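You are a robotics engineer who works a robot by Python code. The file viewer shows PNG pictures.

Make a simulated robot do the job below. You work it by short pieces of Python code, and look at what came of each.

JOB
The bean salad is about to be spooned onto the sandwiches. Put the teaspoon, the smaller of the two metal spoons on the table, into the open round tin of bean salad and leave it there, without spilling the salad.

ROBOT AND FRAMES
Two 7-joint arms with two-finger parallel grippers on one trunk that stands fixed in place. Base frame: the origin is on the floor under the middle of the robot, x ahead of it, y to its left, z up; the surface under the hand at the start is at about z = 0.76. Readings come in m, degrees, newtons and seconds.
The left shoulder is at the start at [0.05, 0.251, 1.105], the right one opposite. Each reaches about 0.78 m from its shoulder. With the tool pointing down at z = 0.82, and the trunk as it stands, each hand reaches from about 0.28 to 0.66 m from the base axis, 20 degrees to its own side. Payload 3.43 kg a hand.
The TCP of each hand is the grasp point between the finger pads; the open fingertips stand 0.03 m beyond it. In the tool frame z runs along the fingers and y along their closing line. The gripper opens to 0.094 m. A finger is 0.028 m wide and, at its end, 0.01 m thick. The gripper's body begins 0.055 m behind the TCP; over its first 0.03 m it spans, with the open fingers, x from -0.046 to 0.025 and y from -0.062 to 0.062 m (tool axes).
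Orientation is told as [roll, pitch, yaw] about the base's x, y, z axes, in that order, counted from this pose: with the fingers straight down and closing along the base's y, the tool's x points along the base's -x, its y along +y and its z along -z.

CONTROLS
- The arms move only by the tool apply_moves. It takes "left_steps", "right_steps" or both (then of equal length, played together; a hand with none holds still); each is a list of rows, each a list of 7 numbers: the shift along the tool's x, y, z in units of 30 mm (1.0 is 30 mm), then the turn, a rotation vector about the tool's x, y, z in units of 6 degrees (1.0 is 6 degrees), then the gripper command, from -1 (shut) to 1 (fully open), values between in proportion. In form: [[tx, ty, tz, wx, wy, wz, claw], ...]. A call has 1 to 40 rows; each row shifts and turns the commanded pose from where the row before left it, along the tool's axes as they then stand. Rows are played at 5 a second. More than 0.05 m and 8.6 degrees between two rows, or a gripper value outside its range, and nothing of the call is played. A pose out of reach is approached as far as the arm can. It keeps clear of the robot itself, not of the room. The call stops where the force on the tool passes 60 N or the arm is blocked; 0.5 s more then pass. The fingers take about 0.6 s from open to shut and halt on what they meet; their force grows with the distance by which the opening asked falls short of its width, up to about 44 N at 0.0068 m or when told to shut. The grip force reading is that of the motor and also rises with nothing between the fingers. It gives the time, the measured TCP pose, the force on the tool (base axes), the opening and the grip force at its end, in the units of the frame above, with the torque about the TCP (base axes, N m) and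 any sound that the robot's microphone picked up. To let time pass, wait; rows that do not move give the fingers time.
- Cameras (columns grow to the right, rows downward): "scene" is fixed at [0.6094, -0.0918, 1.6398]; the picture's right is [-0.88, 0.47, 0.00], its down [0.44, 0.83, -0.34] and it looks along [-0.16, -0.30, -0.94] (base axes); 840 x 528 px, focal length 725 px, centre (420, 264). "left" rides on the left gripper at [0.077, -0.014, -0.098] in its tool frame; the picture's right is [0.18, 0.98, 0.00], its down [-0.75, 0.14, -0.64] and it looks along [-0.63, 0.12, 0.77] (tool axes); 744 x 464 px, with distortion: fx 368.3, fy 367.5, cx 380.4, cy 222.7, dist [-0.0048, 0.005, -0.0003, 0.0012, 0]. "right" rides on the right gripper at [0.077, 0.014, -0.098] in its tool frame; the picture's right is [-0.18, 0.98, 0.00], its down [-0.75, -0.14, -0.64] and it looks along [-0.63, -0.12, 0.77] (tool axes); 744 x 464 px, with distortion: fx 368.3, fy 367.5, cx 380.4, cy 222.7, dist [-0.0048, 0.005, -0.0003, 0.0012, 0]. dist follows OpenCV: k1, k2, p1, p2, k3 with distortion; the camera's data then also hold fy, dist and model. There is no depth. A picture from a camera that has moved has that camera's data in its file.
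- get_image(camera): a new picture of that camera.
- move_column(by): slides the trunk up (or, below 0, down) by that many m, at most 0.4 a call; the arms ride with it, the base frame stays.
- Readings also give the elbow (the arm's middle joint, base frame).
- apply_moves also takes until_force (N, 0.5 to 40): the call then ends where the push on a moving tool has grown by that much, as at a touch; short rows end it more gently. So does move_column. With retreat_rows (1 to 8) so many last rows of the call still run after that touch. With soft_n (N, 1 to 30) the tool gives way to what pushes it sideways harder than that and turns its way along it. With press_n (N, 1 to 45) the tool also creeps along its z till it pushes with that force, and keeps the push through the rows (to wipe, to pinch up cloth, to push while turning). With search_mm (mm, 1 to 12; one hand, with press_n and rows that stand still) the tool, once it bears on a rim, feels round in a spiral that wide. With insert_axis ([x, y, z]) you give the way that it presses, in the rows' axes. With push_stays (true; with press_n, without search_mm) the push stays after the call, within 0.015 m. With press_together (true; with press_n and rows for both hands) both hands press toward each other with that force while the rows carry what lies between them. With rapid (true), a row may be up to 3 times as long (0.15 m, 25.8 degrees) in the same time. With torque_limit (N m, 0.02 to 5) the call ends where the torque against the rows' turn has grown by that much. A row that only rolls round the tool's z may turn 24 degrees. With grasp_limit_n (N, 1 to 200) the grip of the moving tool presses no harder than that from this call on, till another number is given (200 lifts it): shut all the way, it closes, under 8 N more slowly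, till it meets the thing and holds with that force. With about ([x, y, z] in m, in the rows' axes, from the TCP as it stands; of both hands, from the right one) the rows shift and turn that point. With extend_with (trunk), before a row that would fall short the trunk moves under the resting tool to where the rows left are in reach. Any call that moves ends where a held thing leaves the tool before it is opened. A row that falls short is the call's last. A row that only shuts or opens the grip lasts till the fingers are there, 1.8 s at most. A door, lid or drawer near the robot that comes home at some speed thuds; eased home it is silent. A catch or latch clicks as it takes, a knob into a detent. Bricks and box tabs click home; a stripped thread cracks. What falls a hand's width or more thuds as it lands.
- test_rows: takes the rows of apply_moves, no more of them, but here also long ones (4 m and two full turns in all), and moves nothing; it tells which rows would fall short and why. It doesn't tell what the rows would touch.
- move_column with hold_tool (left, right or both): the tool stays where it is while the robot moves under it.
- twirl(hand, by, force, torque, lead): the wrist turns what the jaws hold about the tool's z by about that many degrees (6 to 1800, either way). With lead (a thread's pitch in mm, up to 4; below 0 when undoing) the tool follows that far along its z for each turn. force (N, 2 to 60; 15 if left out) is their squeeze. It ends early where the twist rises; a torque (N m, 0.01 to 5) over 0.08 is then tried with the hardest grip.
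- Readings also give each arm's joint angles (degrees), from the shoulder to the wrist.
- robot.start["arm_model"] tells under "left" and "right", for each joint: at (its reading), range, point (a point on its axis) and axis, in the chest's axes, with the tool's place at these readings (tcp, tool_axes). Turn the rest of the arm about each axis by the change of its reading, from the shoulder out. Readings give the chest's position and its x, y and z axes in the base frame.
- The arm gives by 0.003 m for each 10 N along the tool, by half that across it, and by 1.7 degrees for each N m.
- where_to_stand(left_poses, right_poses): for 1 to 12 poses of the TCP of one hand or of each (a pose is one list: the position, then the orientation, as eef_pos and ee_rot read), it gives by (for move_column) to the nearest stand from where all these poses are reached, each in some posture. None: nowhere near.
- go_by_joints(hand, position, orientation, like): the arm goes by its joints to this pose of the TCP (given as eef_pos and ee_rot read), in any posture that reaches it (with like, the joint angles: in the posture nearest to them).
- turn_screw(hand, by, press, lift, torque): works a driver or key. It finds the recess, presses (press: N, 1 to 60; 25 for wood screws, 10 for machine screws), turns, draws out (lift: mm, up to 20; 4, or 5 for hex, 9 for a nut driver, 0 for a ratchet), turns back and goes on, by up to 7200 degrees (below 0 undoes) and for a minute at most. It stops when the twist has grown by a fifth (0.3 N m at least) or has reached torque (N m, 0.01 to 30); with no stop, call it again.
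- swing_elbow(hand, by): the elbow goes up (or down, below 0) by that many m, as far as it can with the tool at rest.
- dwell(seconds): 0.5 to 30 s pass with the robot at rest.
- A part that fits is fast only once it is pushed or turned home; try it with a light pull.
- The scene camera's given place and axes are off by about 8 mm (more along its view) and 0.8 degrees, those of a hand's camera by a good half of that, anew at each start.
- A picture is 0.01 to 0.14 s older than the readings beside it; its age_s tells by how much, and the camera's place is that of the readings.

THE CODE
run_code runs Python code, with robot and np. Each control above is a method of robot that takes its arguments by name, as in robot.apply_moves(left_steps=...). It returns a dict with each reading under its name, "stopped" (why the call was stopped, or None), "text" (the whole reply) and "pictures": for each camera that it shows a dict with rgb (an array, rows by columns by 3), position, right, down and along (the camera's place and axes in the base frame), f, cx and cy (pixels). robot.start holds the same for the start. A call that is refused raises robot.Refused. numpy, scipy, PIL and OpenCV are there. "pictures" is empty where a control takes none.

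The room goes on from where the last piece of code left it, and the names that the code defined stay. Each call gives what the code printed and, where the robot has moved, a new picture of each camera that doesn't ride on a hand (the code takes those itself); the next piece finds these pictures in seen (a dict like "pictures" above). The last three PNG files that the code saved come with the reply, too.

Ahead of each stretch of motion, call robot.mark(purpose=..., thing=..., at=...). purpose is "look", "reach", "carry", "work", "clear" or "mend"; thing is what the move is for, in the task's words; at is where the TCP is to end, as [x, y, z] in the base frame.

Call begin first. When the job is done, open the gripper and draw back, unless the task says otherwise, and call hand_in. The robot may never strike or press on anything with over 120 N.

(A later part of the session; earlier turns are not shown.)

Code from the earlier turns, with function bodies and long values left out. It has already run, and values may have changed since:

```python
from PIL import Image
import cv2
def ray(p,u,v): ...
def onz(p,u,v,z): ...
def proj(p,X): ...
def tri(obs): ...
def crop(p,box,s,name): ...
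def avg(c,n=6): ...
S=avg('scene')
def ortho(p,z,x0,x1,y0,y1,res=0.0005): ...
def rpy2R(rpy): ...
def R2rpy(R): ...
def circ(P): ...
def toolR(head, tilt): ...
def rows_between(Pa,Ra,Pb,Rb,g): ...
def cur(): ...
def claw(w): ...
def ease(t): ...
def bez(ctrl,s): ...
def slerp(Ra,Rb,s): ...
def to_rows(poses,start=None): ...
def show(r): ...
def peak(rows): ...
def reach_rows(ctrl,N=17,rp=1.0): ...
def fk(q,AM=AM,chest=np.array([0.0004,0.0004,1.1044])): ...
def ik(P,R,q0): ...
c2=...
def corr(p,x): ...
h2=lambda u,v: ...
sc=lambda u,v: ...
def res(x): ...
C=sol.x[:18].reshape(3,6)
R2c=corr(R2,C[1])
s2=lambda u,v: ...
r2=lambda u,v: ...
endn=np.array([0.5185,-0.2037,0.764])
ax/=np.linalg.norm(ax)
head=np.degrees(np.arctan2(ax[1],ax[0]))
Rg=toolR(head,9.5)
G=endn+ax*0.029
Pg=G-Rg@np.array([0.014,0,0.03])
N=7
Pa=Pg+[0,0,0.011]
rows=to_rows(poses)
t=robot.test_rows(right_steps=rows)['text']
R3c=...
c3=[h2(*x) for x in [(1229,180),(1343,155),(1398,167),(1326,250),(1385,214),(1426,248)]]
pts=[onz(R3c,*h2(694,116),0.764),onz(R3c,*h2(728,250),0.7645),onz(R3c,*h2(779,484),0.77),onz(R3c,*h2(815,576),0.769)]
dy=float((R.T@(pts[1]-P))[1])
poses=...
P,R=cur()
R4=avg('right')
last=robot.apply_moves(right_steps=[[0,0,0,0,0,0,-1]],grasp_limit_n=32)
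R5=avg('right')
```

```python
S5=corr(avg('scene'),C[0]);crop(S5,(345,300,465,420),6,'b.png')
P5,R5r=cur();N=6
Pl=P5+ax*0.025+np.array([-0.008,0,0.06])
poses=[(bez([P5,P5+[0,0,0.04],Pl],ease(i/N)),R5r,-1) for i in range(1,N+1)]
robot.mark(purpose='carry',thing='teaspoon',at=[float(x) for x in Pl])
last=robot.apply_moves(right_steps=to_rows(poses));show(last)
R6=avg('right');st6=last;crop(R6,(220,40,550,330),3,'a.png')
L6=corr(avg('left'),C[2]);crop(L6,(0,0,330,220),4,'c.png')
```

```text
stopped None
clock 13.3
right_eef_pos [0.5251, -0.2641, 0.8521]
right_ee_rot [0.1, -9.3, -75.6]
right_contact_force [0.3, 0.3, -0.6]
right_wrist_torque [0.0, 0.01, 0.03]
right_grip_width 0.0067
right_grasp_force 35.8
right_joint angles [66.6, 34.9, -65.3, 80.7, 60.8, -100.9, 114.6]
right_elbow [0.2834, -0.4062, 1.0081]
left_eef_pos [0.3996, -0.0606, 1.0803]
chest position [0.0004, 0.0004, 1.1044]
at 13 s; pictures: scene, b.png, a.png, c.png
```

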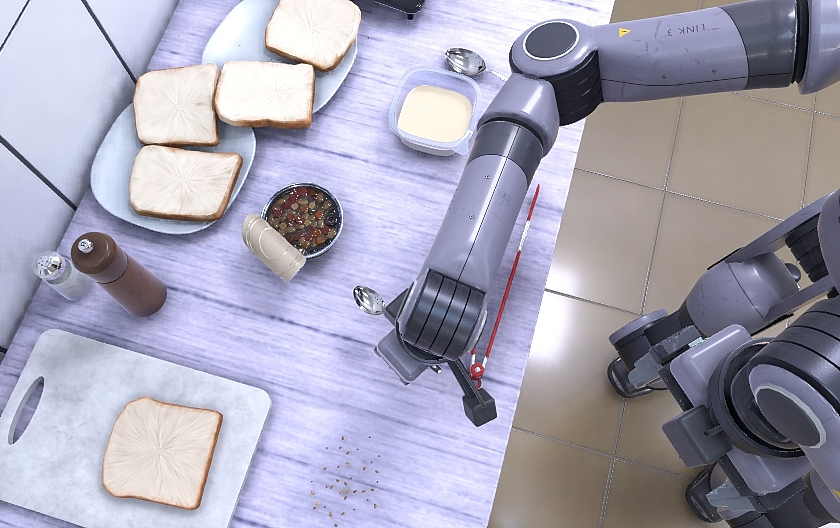

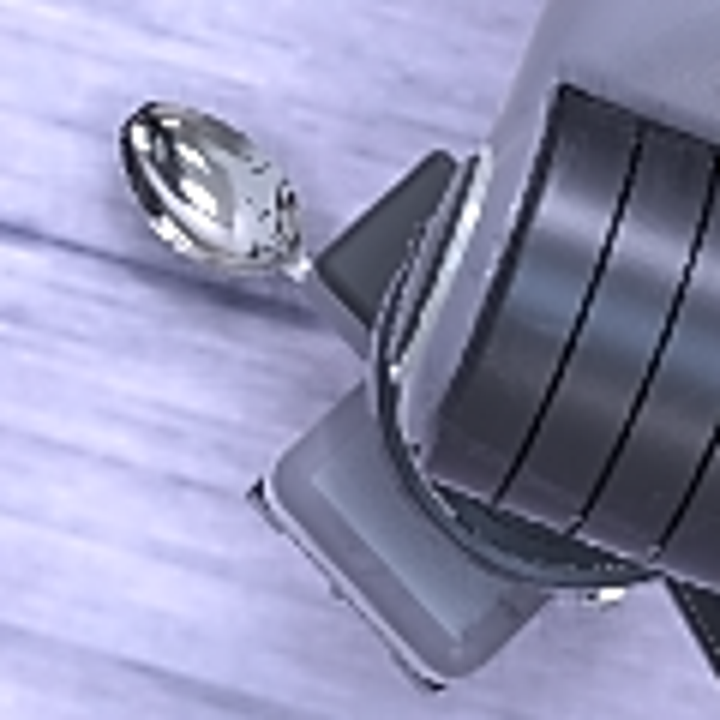

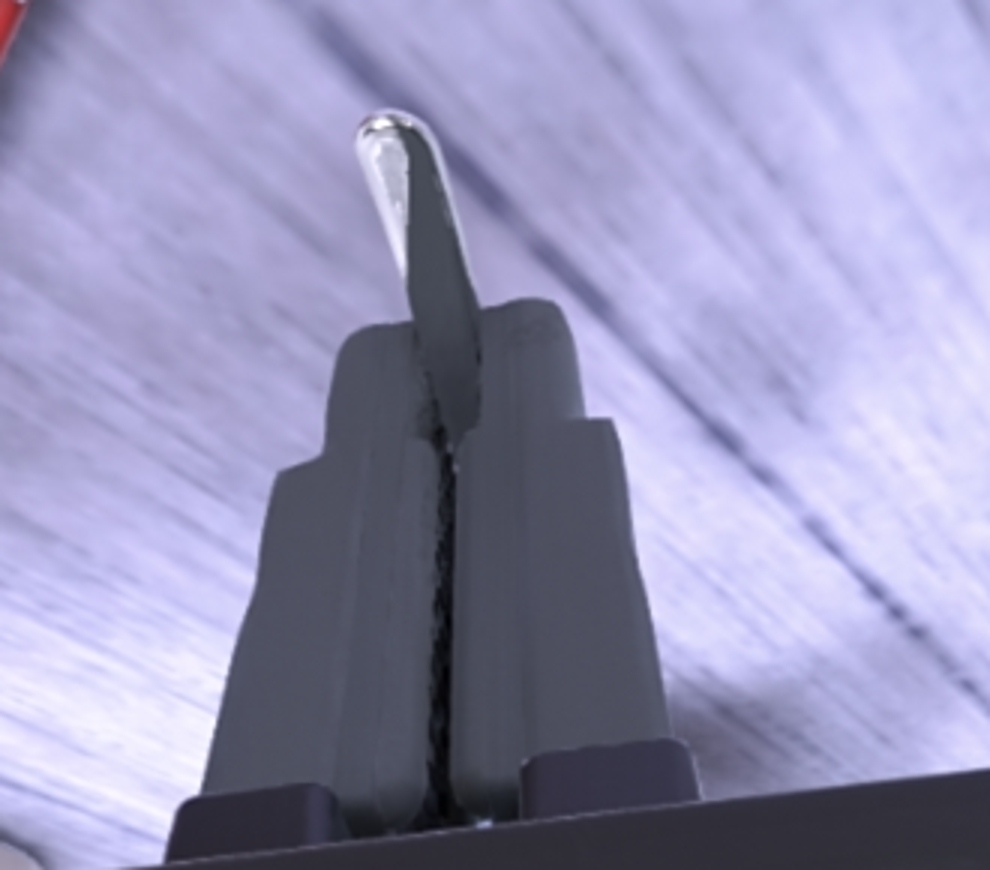

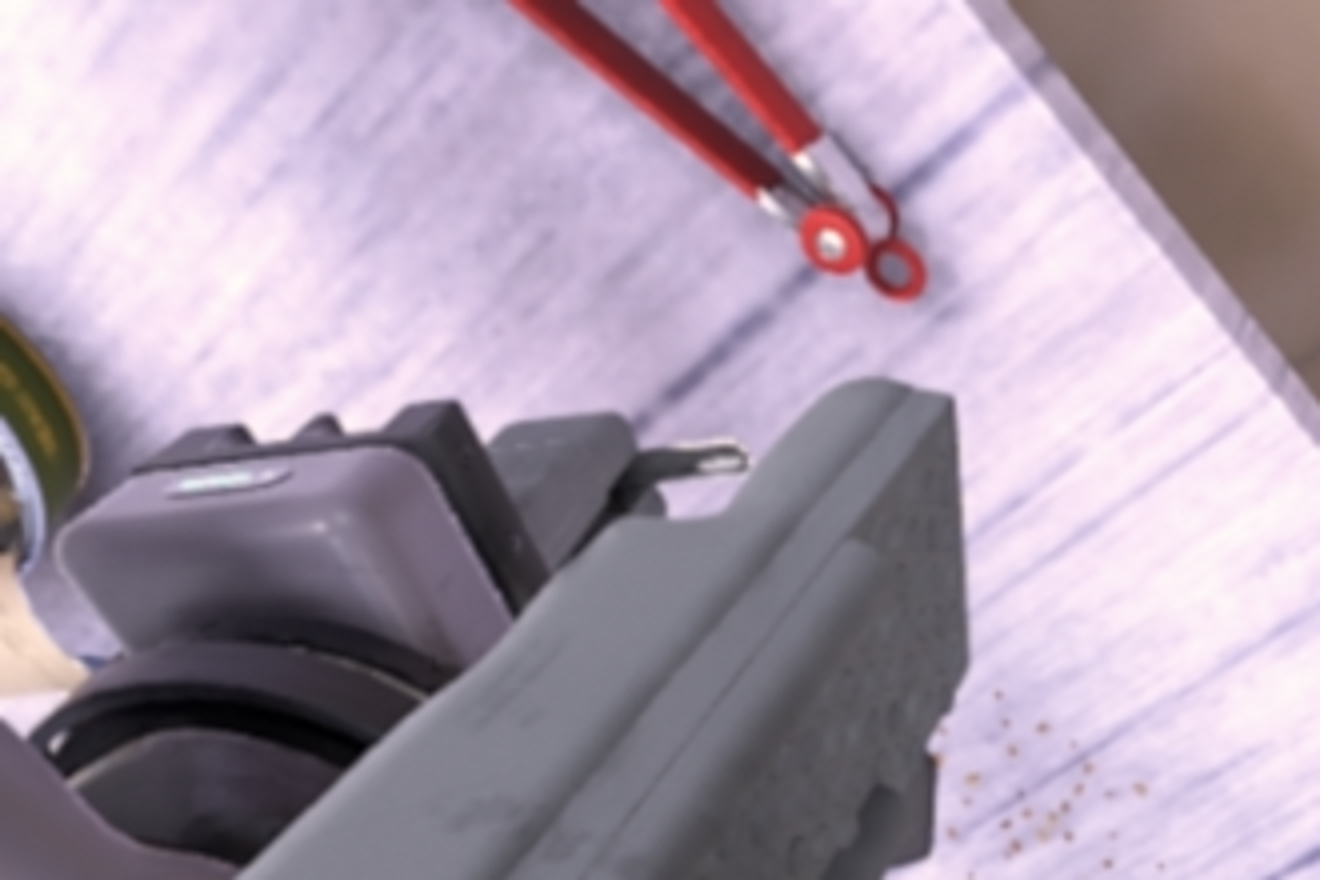

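```python
s5=lambda u,v:(345+u/6-.42,300+v/6-.42)
tip5=onz(S5,*s5(135,109),0.769);end5=onz(corr(R5,C[1]),270+318/4-.38,40+146/4-.38,0.764)
a5=tip5-end5;a5[2]=0;Ls=np.linalg.norm(a5);a5/=Ls;l5=np.array([-a5[1],a5[0],0]);print(tip5,end5,Ls)
prof=[(0,.002,0),(.012,0,0),(.03,.002,0),(.048,.005,0),(.06,.007,0),(.08,.0105,0),(.094,.007,0),(.105,.0015,0),(.116,0,0),(.128,.002,0),(.136,.005,0),(.115,.008,.015),(.115,.008,-.015),(.132,.008,.011),(.132,.008,-.011),(Ls,.008,0)]
SP=np.array([R5r.T@(np.array([end5[0],end5[1],0.7596+h])+a5*s+l5*w-P5) for s,h,w in prof])
TIN=np.array([0.5695,-0.487,0.7975]);hd=-58;dv=np.array([np.cos(np.radians(hd)),np.sin(np.radians(hd)),0])
def pose_tip(u,z,slope):
    R=toolR(hd,9.3-slope);T=TIN+dv*u;T[2]=z;return T-R@SP[-1],R
FC=np.array([[-0.014,0,0.03],[0.014,0,0.03]])
def info(P,R):
    X=P+SP@R.T;F=P+FC@R.T
    return 'tip u %.4f lat %.4f z %.4f low %.4f | finger u %s z %s'%((X[-1]-TIN)@dv,np.cross(dv,X[-1]-TIN)[2],X[-1,2],X[:,2].min(),(F-TIN)@dv,F[:,2])
Ph,Rh=pose_tip(0.02,0.807,21);print(info(Ph,Rh))
Pf,Rf=pose_tip(0.032,0.7635,27.5);print(info(Pf,Rf))
P,R=cur();T0=P+R@SP[-1];T1=Ph+Rh@SP[-1];N=11;poses=[]
xl=np.array([np.cos(np.radians(20)),np.sin(np.radians(20)),0]);yl=np.array([-xl[1],xl[0],0])
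for i in range(1,N+1):
    s=ease(i/N);Ri=slerp(R,Rh,s);Pi=bez([T0,[0.535,-0.455,0.845],T1],s)-Ri@SP[-1];poses.append((Pi,Ri,-1))
    X=Pi+SP@Ri.T-TIN
    print(i,Pi,'low %.3f'%X[:,2].min(),'lid gap %.3f'%np.hypot(np.maximum(0.033-X@xl,0),np.maximum(X@yl-0.052,0)).min())
rows=to_rows(poses);t=robot.test_rows(right_steps=to_rows(poses+[(Ph+(Pf-Ph)*s,slerp(Rh,Rf,s),-1) for s in (.25,.5,.75,1)]))['text'];print(peak(rows),t)
if 'every row is in reach' in t:
    robot.mark(purpose='carry',thing='teaspoon',at=[float(x) for x in Ph])
    last=robot.apply_moves(right_steps=rows);show(last);print(info(*cur()))
    R7=avg('right');st7=last;Image.fromarray(R7['rgb']).resize((1488,928),Image.BICUBIC).save('a.png')
    crop(avg('scene'),(225,130,425,310),5,'b.png')
    crop(avg('left'),(0,0,200,220),4,'c.png')
```

```text
[ 0.5534 -0.3409  0.769 ] [ 0.5168 -0.2035  0.764 ] 0.1422560029831776
tip u 0.0200 lat -0.0000 z 0.8070 low 0.8064 | finger u [-0.0595 -0.0869] z [0.8338 0.8395]
tip u 0.0320 lat -0.0000 z 0.7635 low 0.7635 | finger u [-0.044  -0.0706] z [0.7992 0.8079]
1 [ 0.5238 -0.2687  0.8537] low 0.024 lid gap 0.068
2 [ 0.5205 -0.2812  0.8579] low 0.026 lid gap 0.059
3 [ 0.5166 -0.2994  0.8632] low 0.029 lid gap 0.048
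4 [ 0.5135 -0.3211  0.8683] low 0.031 lid gap 0.038
5 [ 0.5123 -0.3441  0.8722] low 0.031 lid gap 0.028
6 [ 0.5134 -0.3667  0.8742] low 0.029 lid gap 0.027
7 [ 0.5169 -0.3874  0.874 ] low 0.025 lid gap 0.026
8 [ 0.522  -0.405   0.8722] low 0.020 lid gap 0.025
9 [ 0.5275 -0.4185  0.8695] low 0.015 lid gap 0.023
10 [ 0.5319 -0.4271  0.867 ] low 0.011 lid gap 0.021
11 [ 0.5337 -0.4302  0.866 ] low 0.009 lid gap 0.020
(np.float64(0.02340937490442065), np.float64(3.717631430523637)) every row is in reach
stopped None
clock 15.9
right_eef_pos [0.5338, -0.4304, 0.8658]
right_ee_rot [0.1, 11.4, -58.1]
right_contact_force [-1.1, -0.2, 0.1]
right_wrist_torque [0.04, 0.0, 0.01]
right_grip_width 0.0067
right_grasp_force 35.7
right_joint angles [70.5, 44.3, -58.2, 49.4, 77.9, -99.9, 59.7]
right_elbow [0.2641, -0.4468, 1.0378]
left_eef_pos [0.3995, -0.0606, 1.0804]
chest position [0.0004, 0.0004, 1.1041]
tip u 0.0205 lat -0.0001 z 0.8072 low 0.8066 | finger u [-0.0591 -0.0866] z [0.8336 0.8392]
at 16 s; pictures: scene, a.png, b.png, c.png
```

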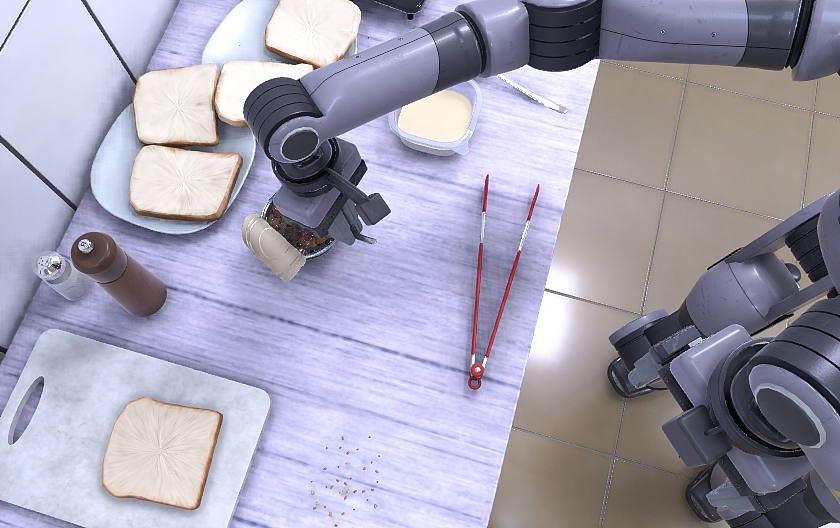

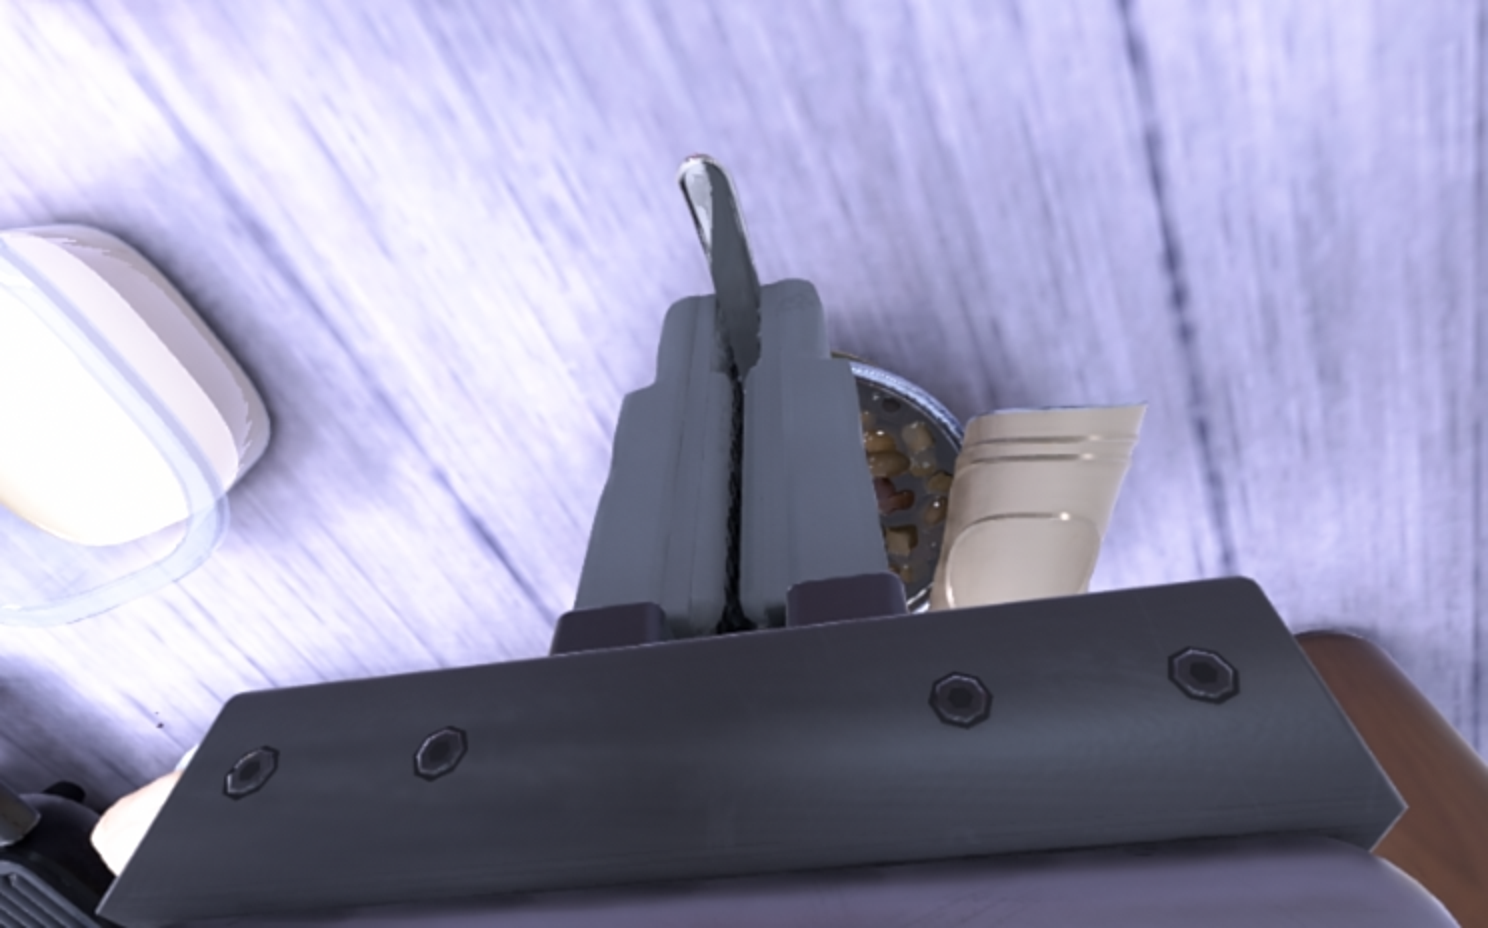

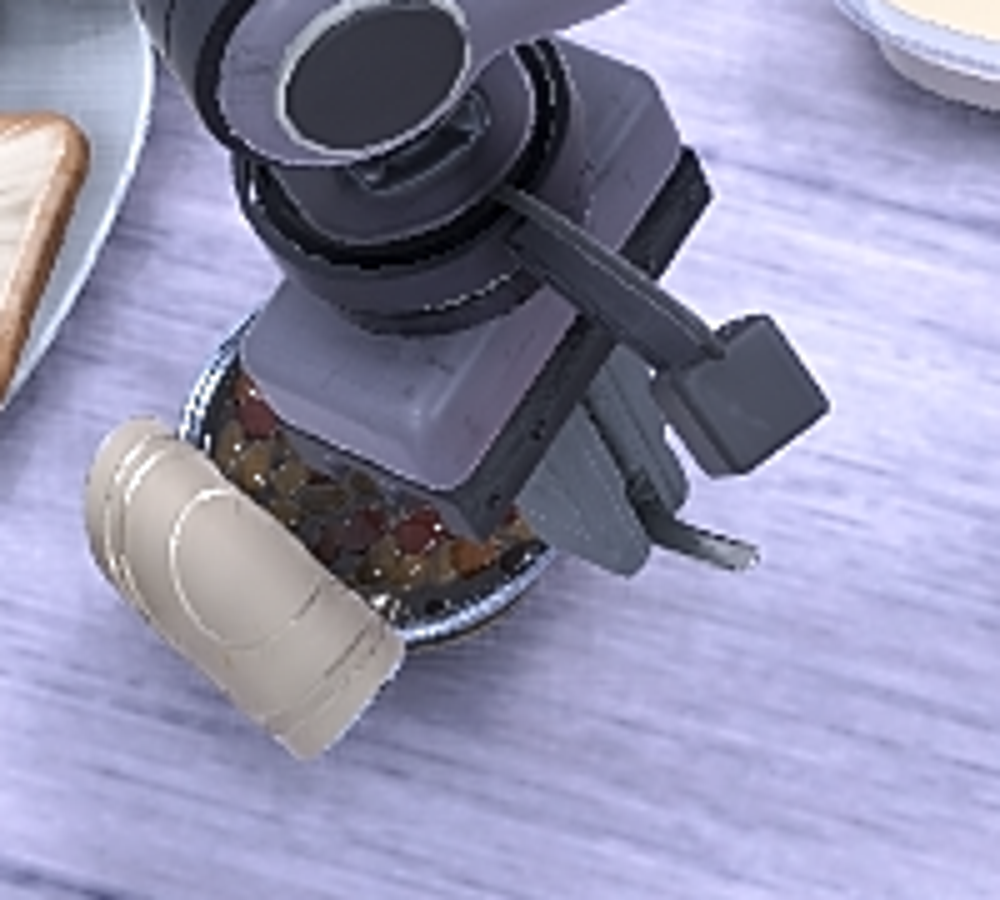

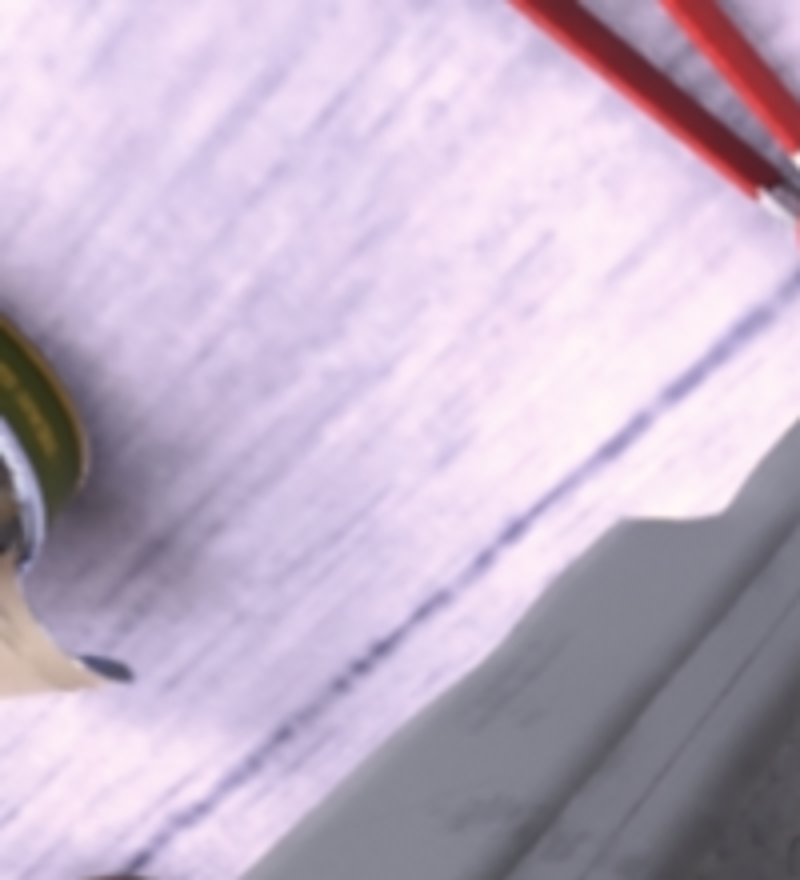

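```python
R7c=corr(R7,C[1])
rr=[np.linalg.norm(onz(R7c,*h2(u,v),TIN[2])[:2]-TIN[:2]) for u,v in [(850,361),(890,372),(930,395),(962,427)]];print('rim radius seen',rr)
def endshift(Ra,Rb):
    a=cv2.cvtColor(Ra['rgb'],cv2.COLOR_RGB2GRAY).astype(np.float32);b=cv2.cvtColor(Rb['rgb'],cv2.COLOR_RGB2GRAY).astype(np.float32)
    up=lambda x:cv2.resize(x,None,fx=4,fy=4,interpolation=cv2.INTER_CUBIC)
    m=cv2.matchTemplate(up(b[54:116,320:385]),up(a[74:96,336:369]),cv2.TM_CCOEFF_NORMED);_,v,_,l=cv2.minMaxLoc(m);return l[0]/4-16,l[1]/4-20,v
def side(ps,box,s,name):
    im=np.hstack([p['rgb'][box[1]:box[3],box[0]:box[2]] for p in ps]);Image.fromarray(im).resize((im.shape[1]*s,im.shape[0]*s),Image.BICUBIC).save(name)
print(endshift(R6,R7))
if abs(np.mean(rr)-0.0528)<0.003:
    N=6;poses=[(*pose_tip(0.02+0.008*i/N,0.807-0.026*i/N,21+4*i/N),-1) for i in range(1,N+1)]
    robot.mark(purpose='carry',thing='teaspoon',at=[float(x) for x in poses[-1][0]])
    last=robot.apply_moves(right_steps=to_rows(poses),until_force=2);show(last);print(info(*cur()))
    R8=avg('right');print(endshift(R7,R8));side([R7,R8],(260,50,590,330),2,'a.png')
    crop(avg('scene'),(225,130,425,310),5,'b.png')
```

```text
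rim radius seen [np.float64(0.053849002184925825), np.float64(0.05382454895718869), np.float64(0.0533456364703068), np.float64(0.05281732304260769)]
(-2.25, -5.0, 0.6321658492088318)
stopped None
clock 17.6
right_eef_pos [0.541, -0.4426, 0.8461]
right_ee_rot [-0.2, 15.9, -58.0]
right_contact_force [0.7, 0.2, -0.1]
right_wrist_torque [-0.01, 0.01, 0.03]
right_grip_width 0.0067
right_grasp_force 36.2
right_joint angles [72.8, 37.9, -58.7, 31.8, 77.5, -99.6, 49.4]
right_elbow [0.2865, -0.419, 1.0402]
left_eef_pos [0.3995, -0.0606, 1.0804]
chest position [0.0004, 0.0004, 1.1041]
tip u 0.0298 lat -0.0005 z 0.7808 low 0.7808 | finger u [-0.0475 -0.0744] z [0.8134 0.8211]
(0.0, -0.25, 0.9566294550895691)
at 18 s; pictures: scene, a.png, b.png
```

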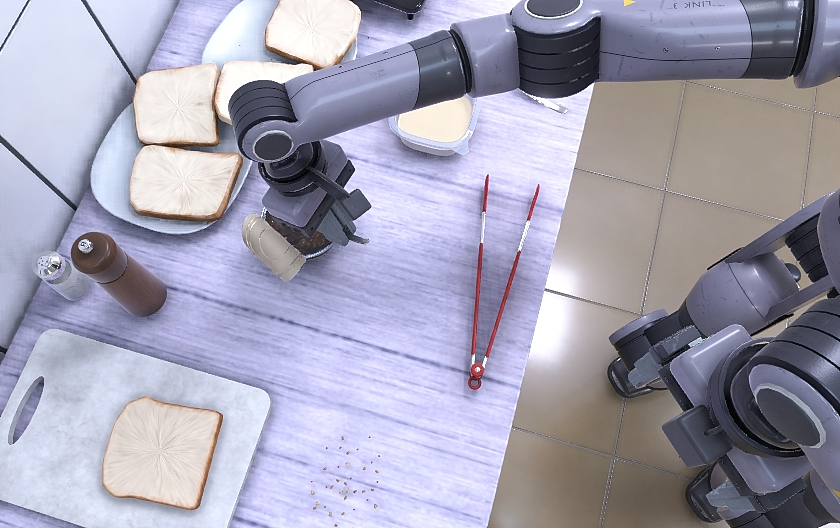

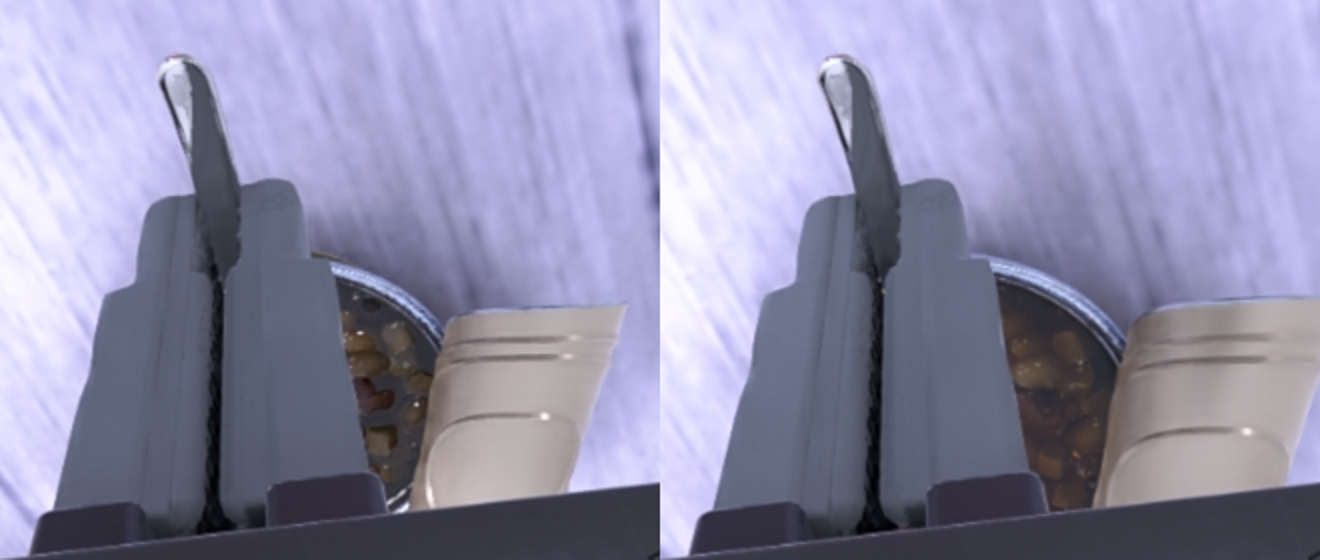

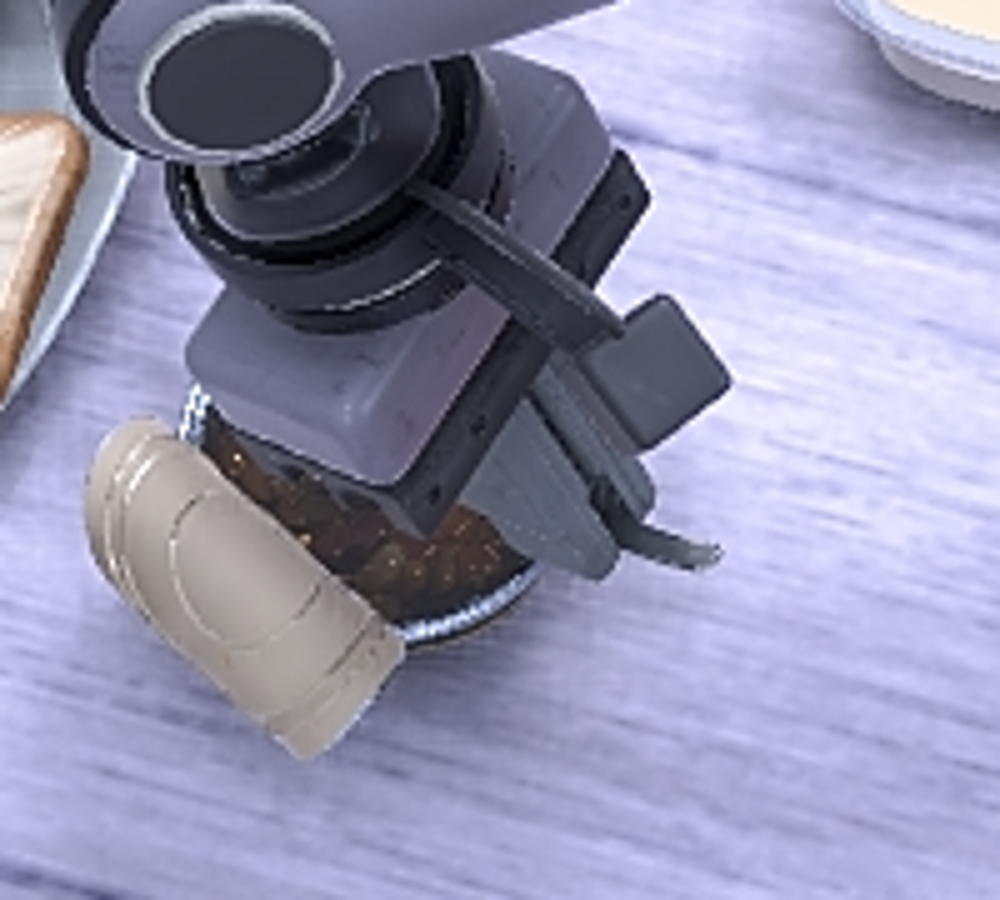

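```python
P,R=cur();Pf,Rf=pose_tip(0.031,0.7645,27)
poses=[(P+(Pf-P)*s,slerp(R,Rf,s),-1) for s in (0.22,0.44,0.63,0.79,0.91,1)]
print(info(Pf,Rf))
robot.mark(purpose='carry',thing='teaspoon',at=[float(x) for x in Pf])
last=robot.apply_moves(right_steps=to_rows(poses),until_force=1.8);show(last);print(info(*cur()))
R9=avg('right');print(endshift(R8,R9));side([R8,R9],(260,50,590,330),2,'a.png')
crop(avg('scene'),(225,130,425,310),5,'b.png')
crop(avg('left'),(0,20,120,200),5,'c.png')
```

```text
tip u 0.0310 lat 0.0000 z 0.7645 low 0.7645 | finger u [-0.0453 -0.0719] z [0.7995 0.808 ]
stopped None
clock 19.7
right_eef_pos [0.5419, -0.4435, 0.8328]
right_ee_rot [0.0, 17.6, -58.2]
right_contact_force [-0.7, 0.7, 1.2]
right_wrist_torque [-0.02, -0.04, -0.01]
right_grip_width 0.0067
right_grasp_force 36.1
right_joint angles [74.2, 33.7, -58.9, 21.5, 76.9, -98.4, 43.7]
right_elbow [0.2981, -0.4023, 1.0435]
left_eef_pos [0.3994, -0.0606, 1.0804]
chest position [0.0003, 0.0004, 1.1041]
tip u 0.0291 lat -0.0003 z 0.7651 low 0.7651 | finger u [-0.0472 -0.0739] z [0.8    0.8084]
(1.0, -2.75, 0.9356885552406311)
at 20 s; pictures: scene, a.png, b.png, c.png
```

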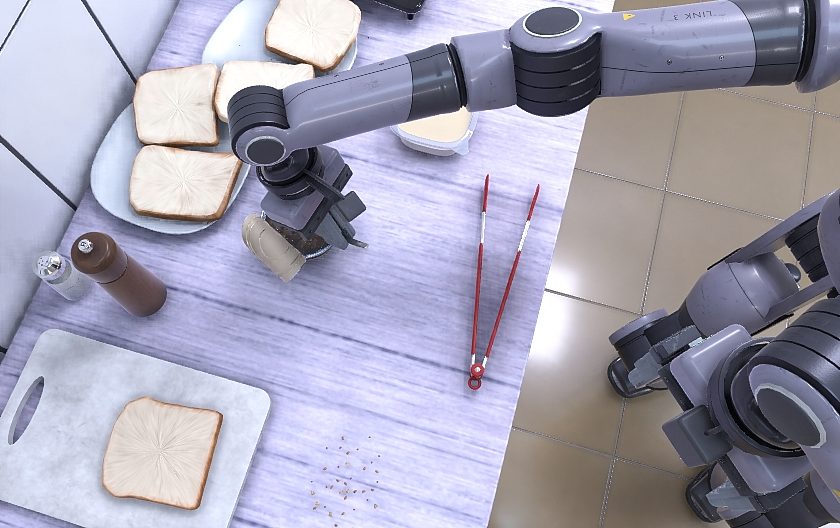

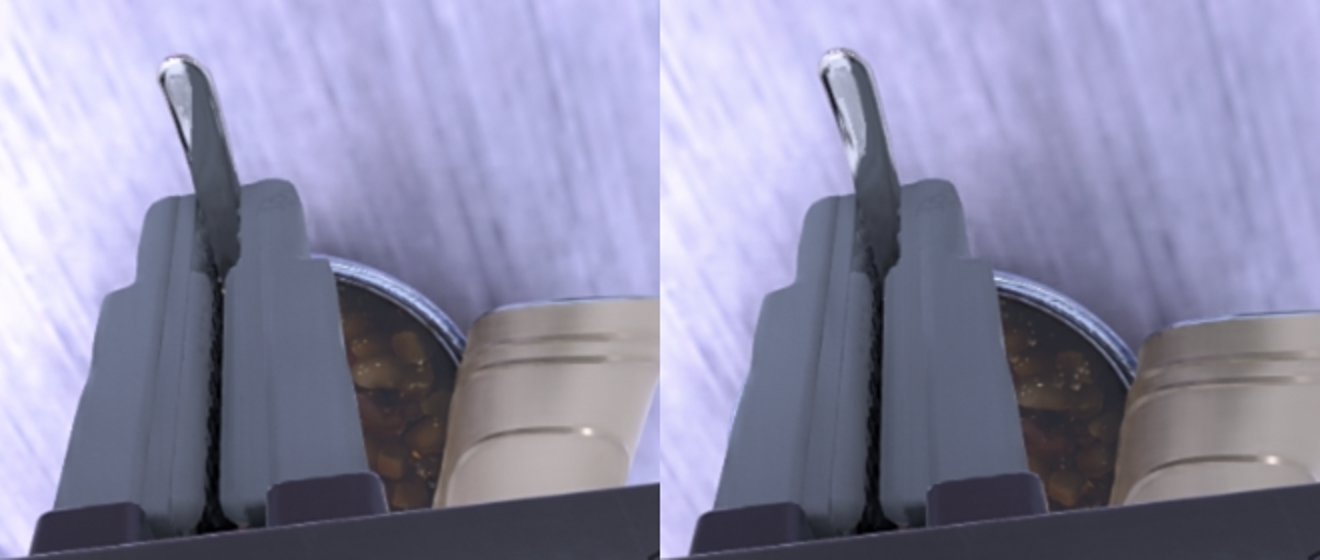

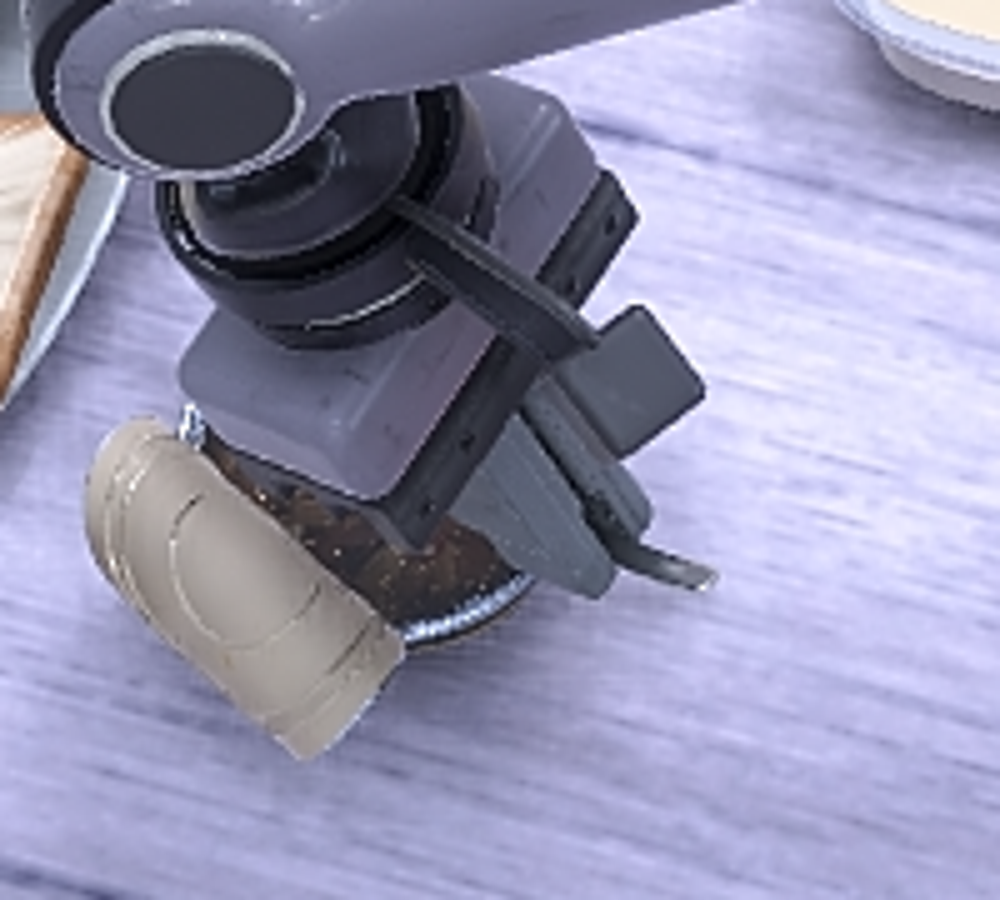

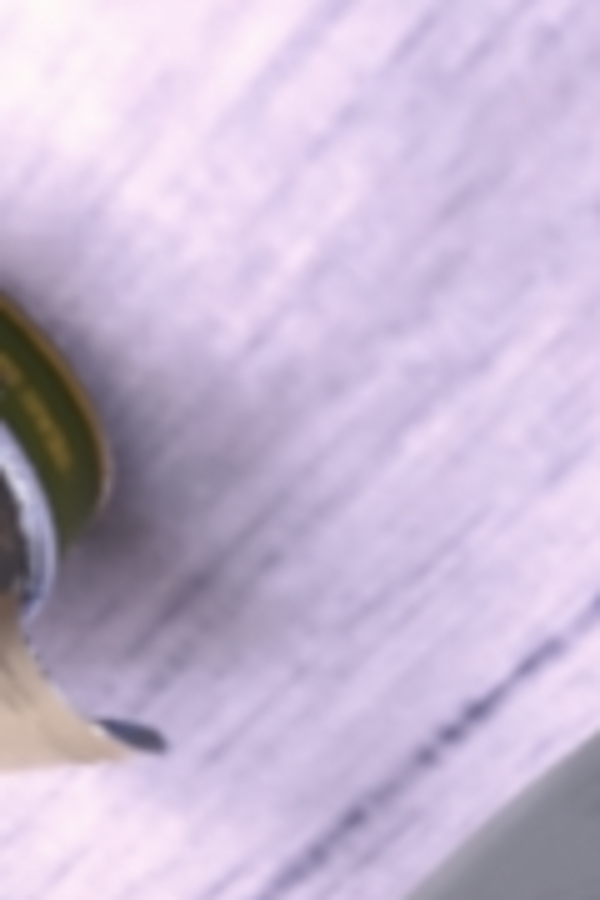

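```python
robot.mark(purpose='clear',thing='teaspoon',at=[float(x) for x in cur()[0]])
last=robot.apply_moves(right_steps=[[0,0,0,0,0,0,claw(0.026)]]);show(last);print([l for l in last['text'].split('\n') if 'sound' in l or 'heard' in l])
R10=avg('right');side([R9,R10],(260,30,590,330),2,'a.png')
crop(avg('scene'),(225,130,425,310),5,'b.png')
```

```text
stopped None
clock 20.9
right_eef_pos [0.5419, -0.444, 0.8325]
right_ee_rot [0.2, 17.6, -58.0]
right_contact_force [0.0, 0.0, 0.3]
right_wrist_torque [0.01, 0.0, 0.02]
right_grip_width 0.0258
right_grasp_force 0.1
right_joint angles [74.1, 33.7, -58.8, 21.5, 77.0, -98.4, 43.5]
right_elbow [0.2981, -0.4023, 1.0435]
left_eef_pos [0.3995, -0.0606, 1.0804]
chest position [0.0003, 0.0004, 1.1041]
[]
at 22 s; pictures: scene, a.png, b.png
```

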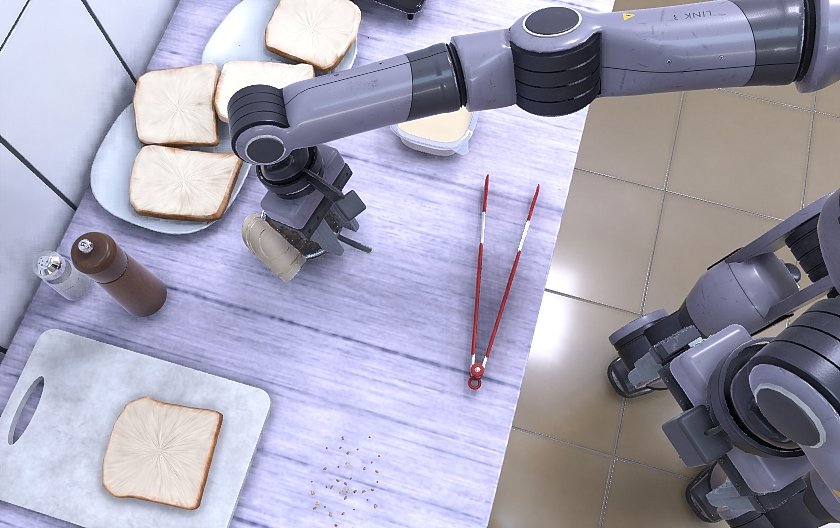

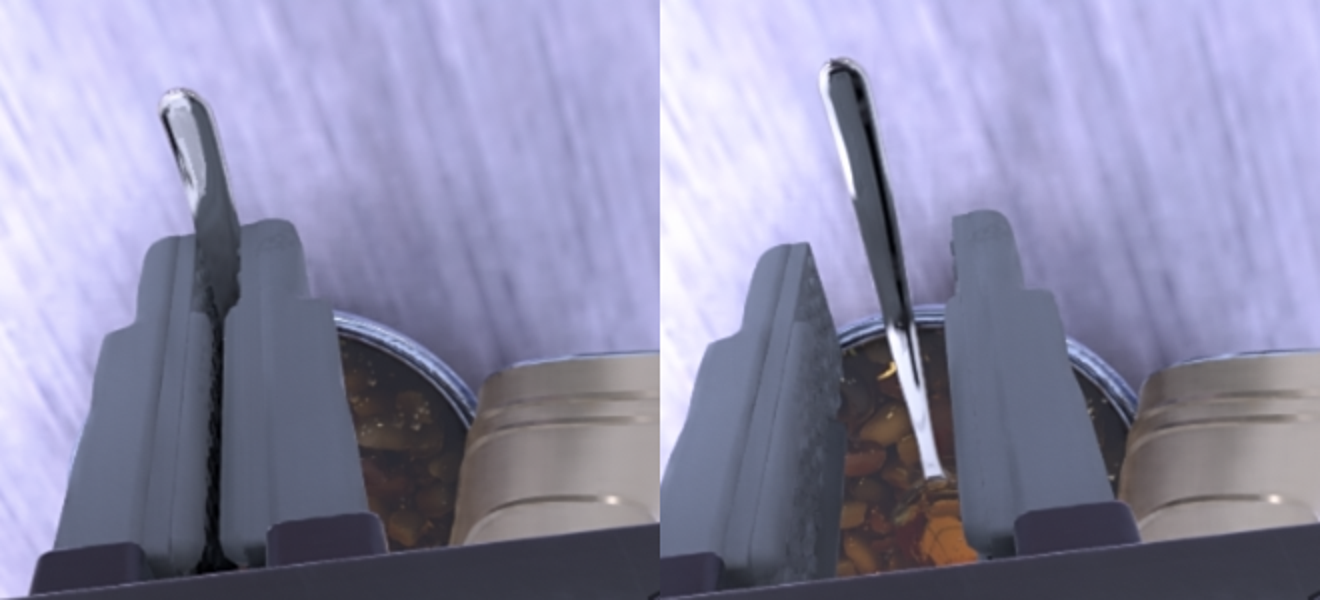

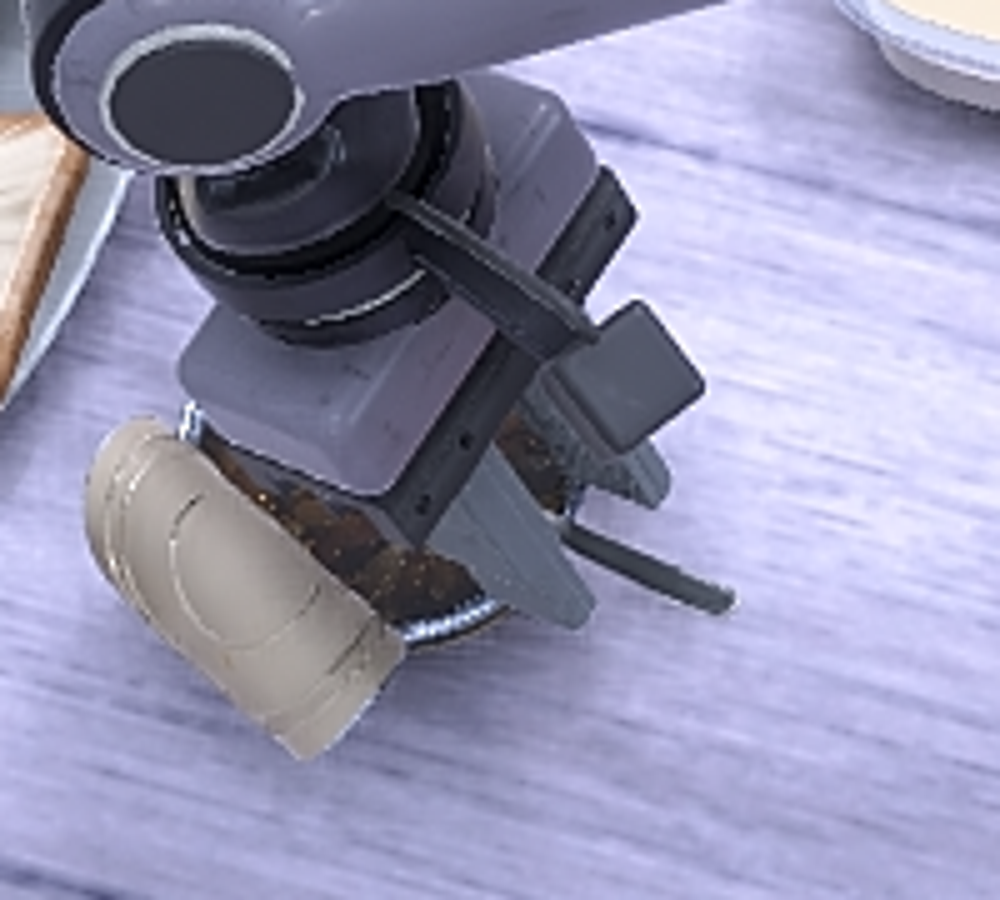

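```python
P,R=cur();Pe=np.array([0.44,-0.40,0.93]);Re=toolR(-58,0);N=9
poses=[]
for i in range(1,N+1):
    s=ease(i/N);g=claw(0.026)+(1-claw(0.026))*np.clip((i-4)/4,0,1)
    poses.append((bez([P,P+[-0.004,0.006,0.085],Pe],s),slerp(R,Re,s),g))
rows=to_rows(poses);t=robot.test_rows(right_steps=rows)['text'];print(peak(rows),t)
if 'every row is in reach' in t:
    robot.mark(purpose='clear',thing='teaspoon',at=[float(x) for x in Pe])
    last=robot.apply_moves(right_steps=rows);show(last)
    R11=avg('right');Image.fromarray(R11['rgb']).resize((1488,928),Image.BICUBIC).save('a.png')
    SE=avg('scene');side([S,SE],(225,160,395,300),4,'b.png')
```

```text
(np.float64(0.025406212688859082), np.float64(2.9214491258407063)) every row is in reach
stopped None
clock 23.8
right_eef_pos [0.4415, -0.4002, 0.9305]
right_ee_rot [-0.2, 0.0, -58.2]
right_contact_force [-0.2, -0.4, 0.6]
right_wrist_torque [0.04, 0.02, 0.01]
right_grip_width 0.0937
right_grasp_force 0.1
right_joint angles [65.1, 64.7, -54.6, 96.9, 80.9, -103.7, 86.0]
right_elbow [0.1827, -0.5137, 1.0534]
left_eef_pos [0.3995, -0.0605, 1.0804]
chest position [0.0004, 0.0005, 1.1042]
at 24 s; pictures: scene, a.png, b.png
```

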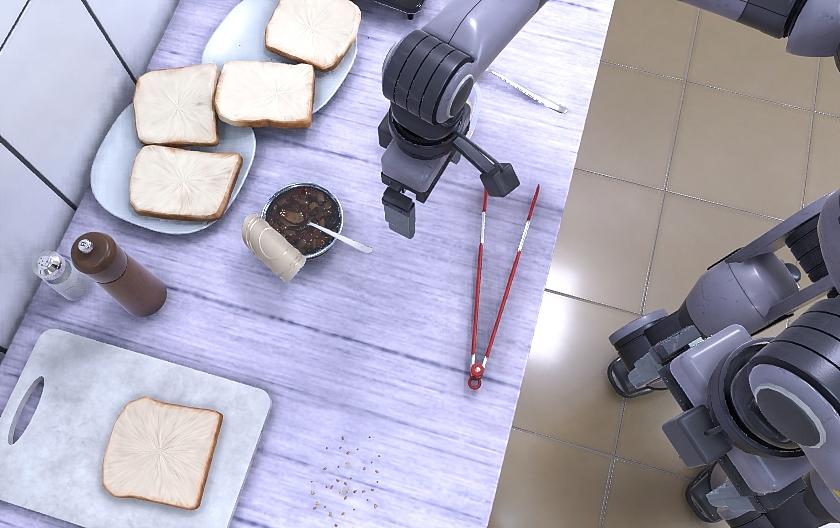

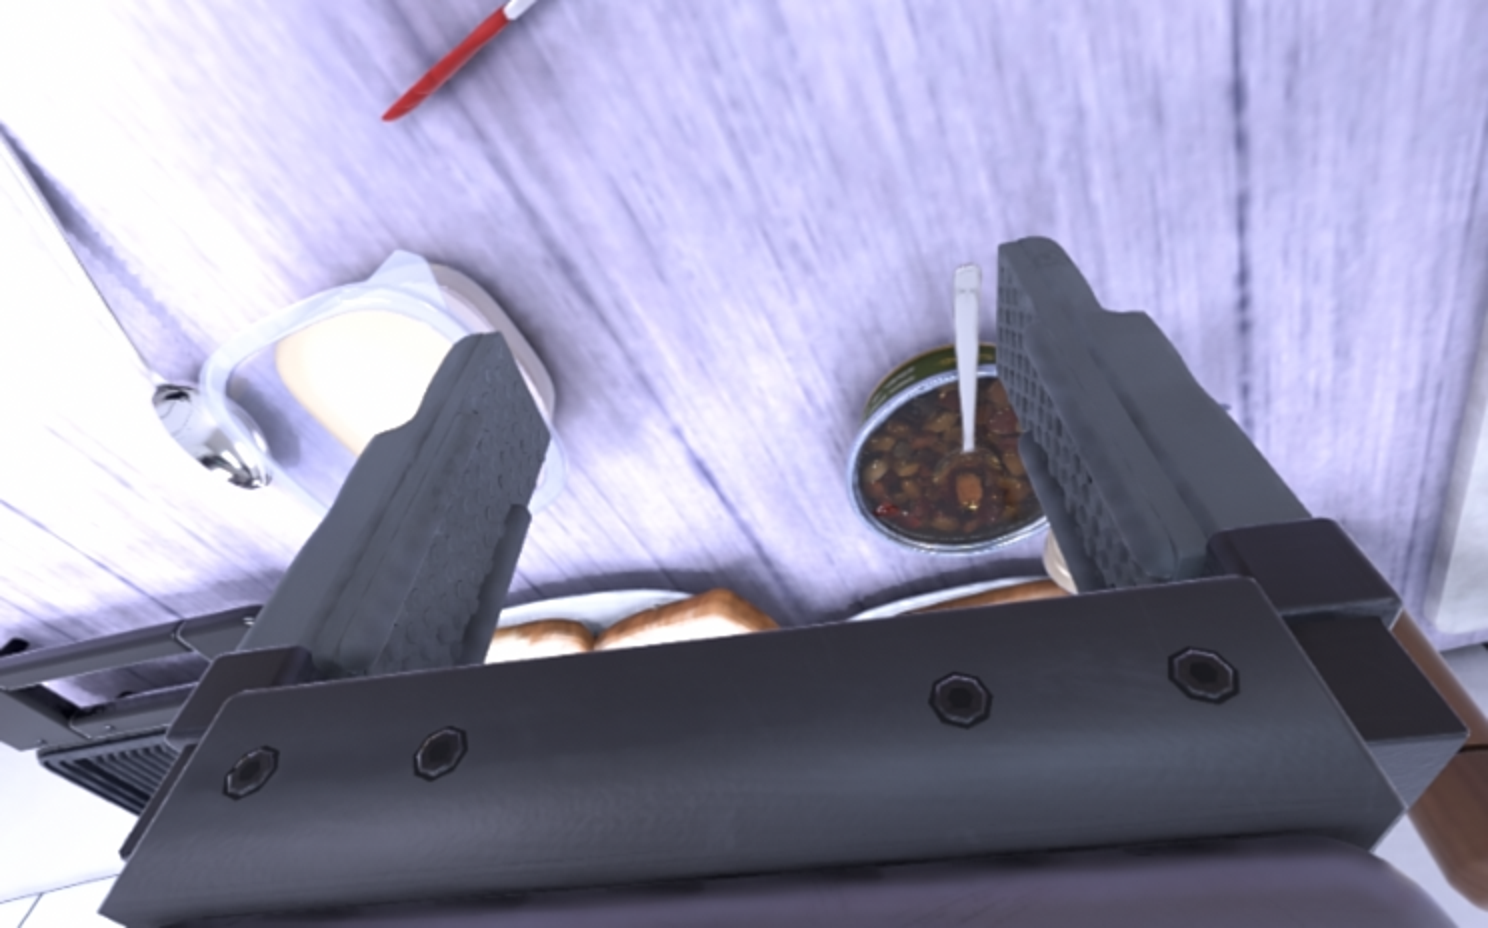

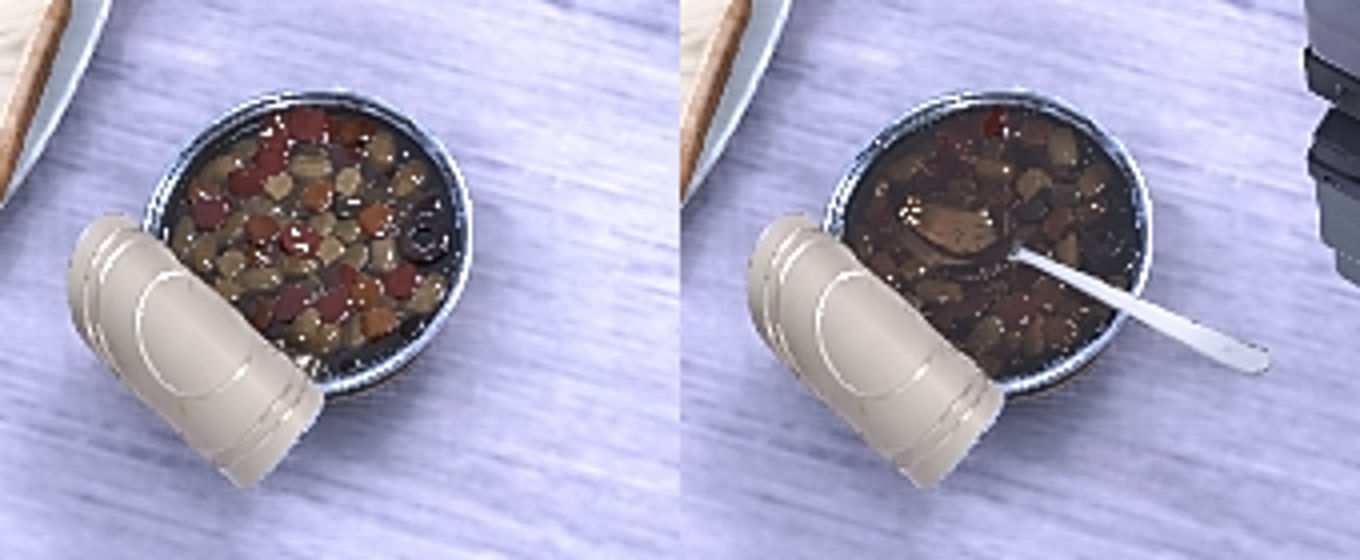

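Request:
hand_in()

```text
Handed in.
```

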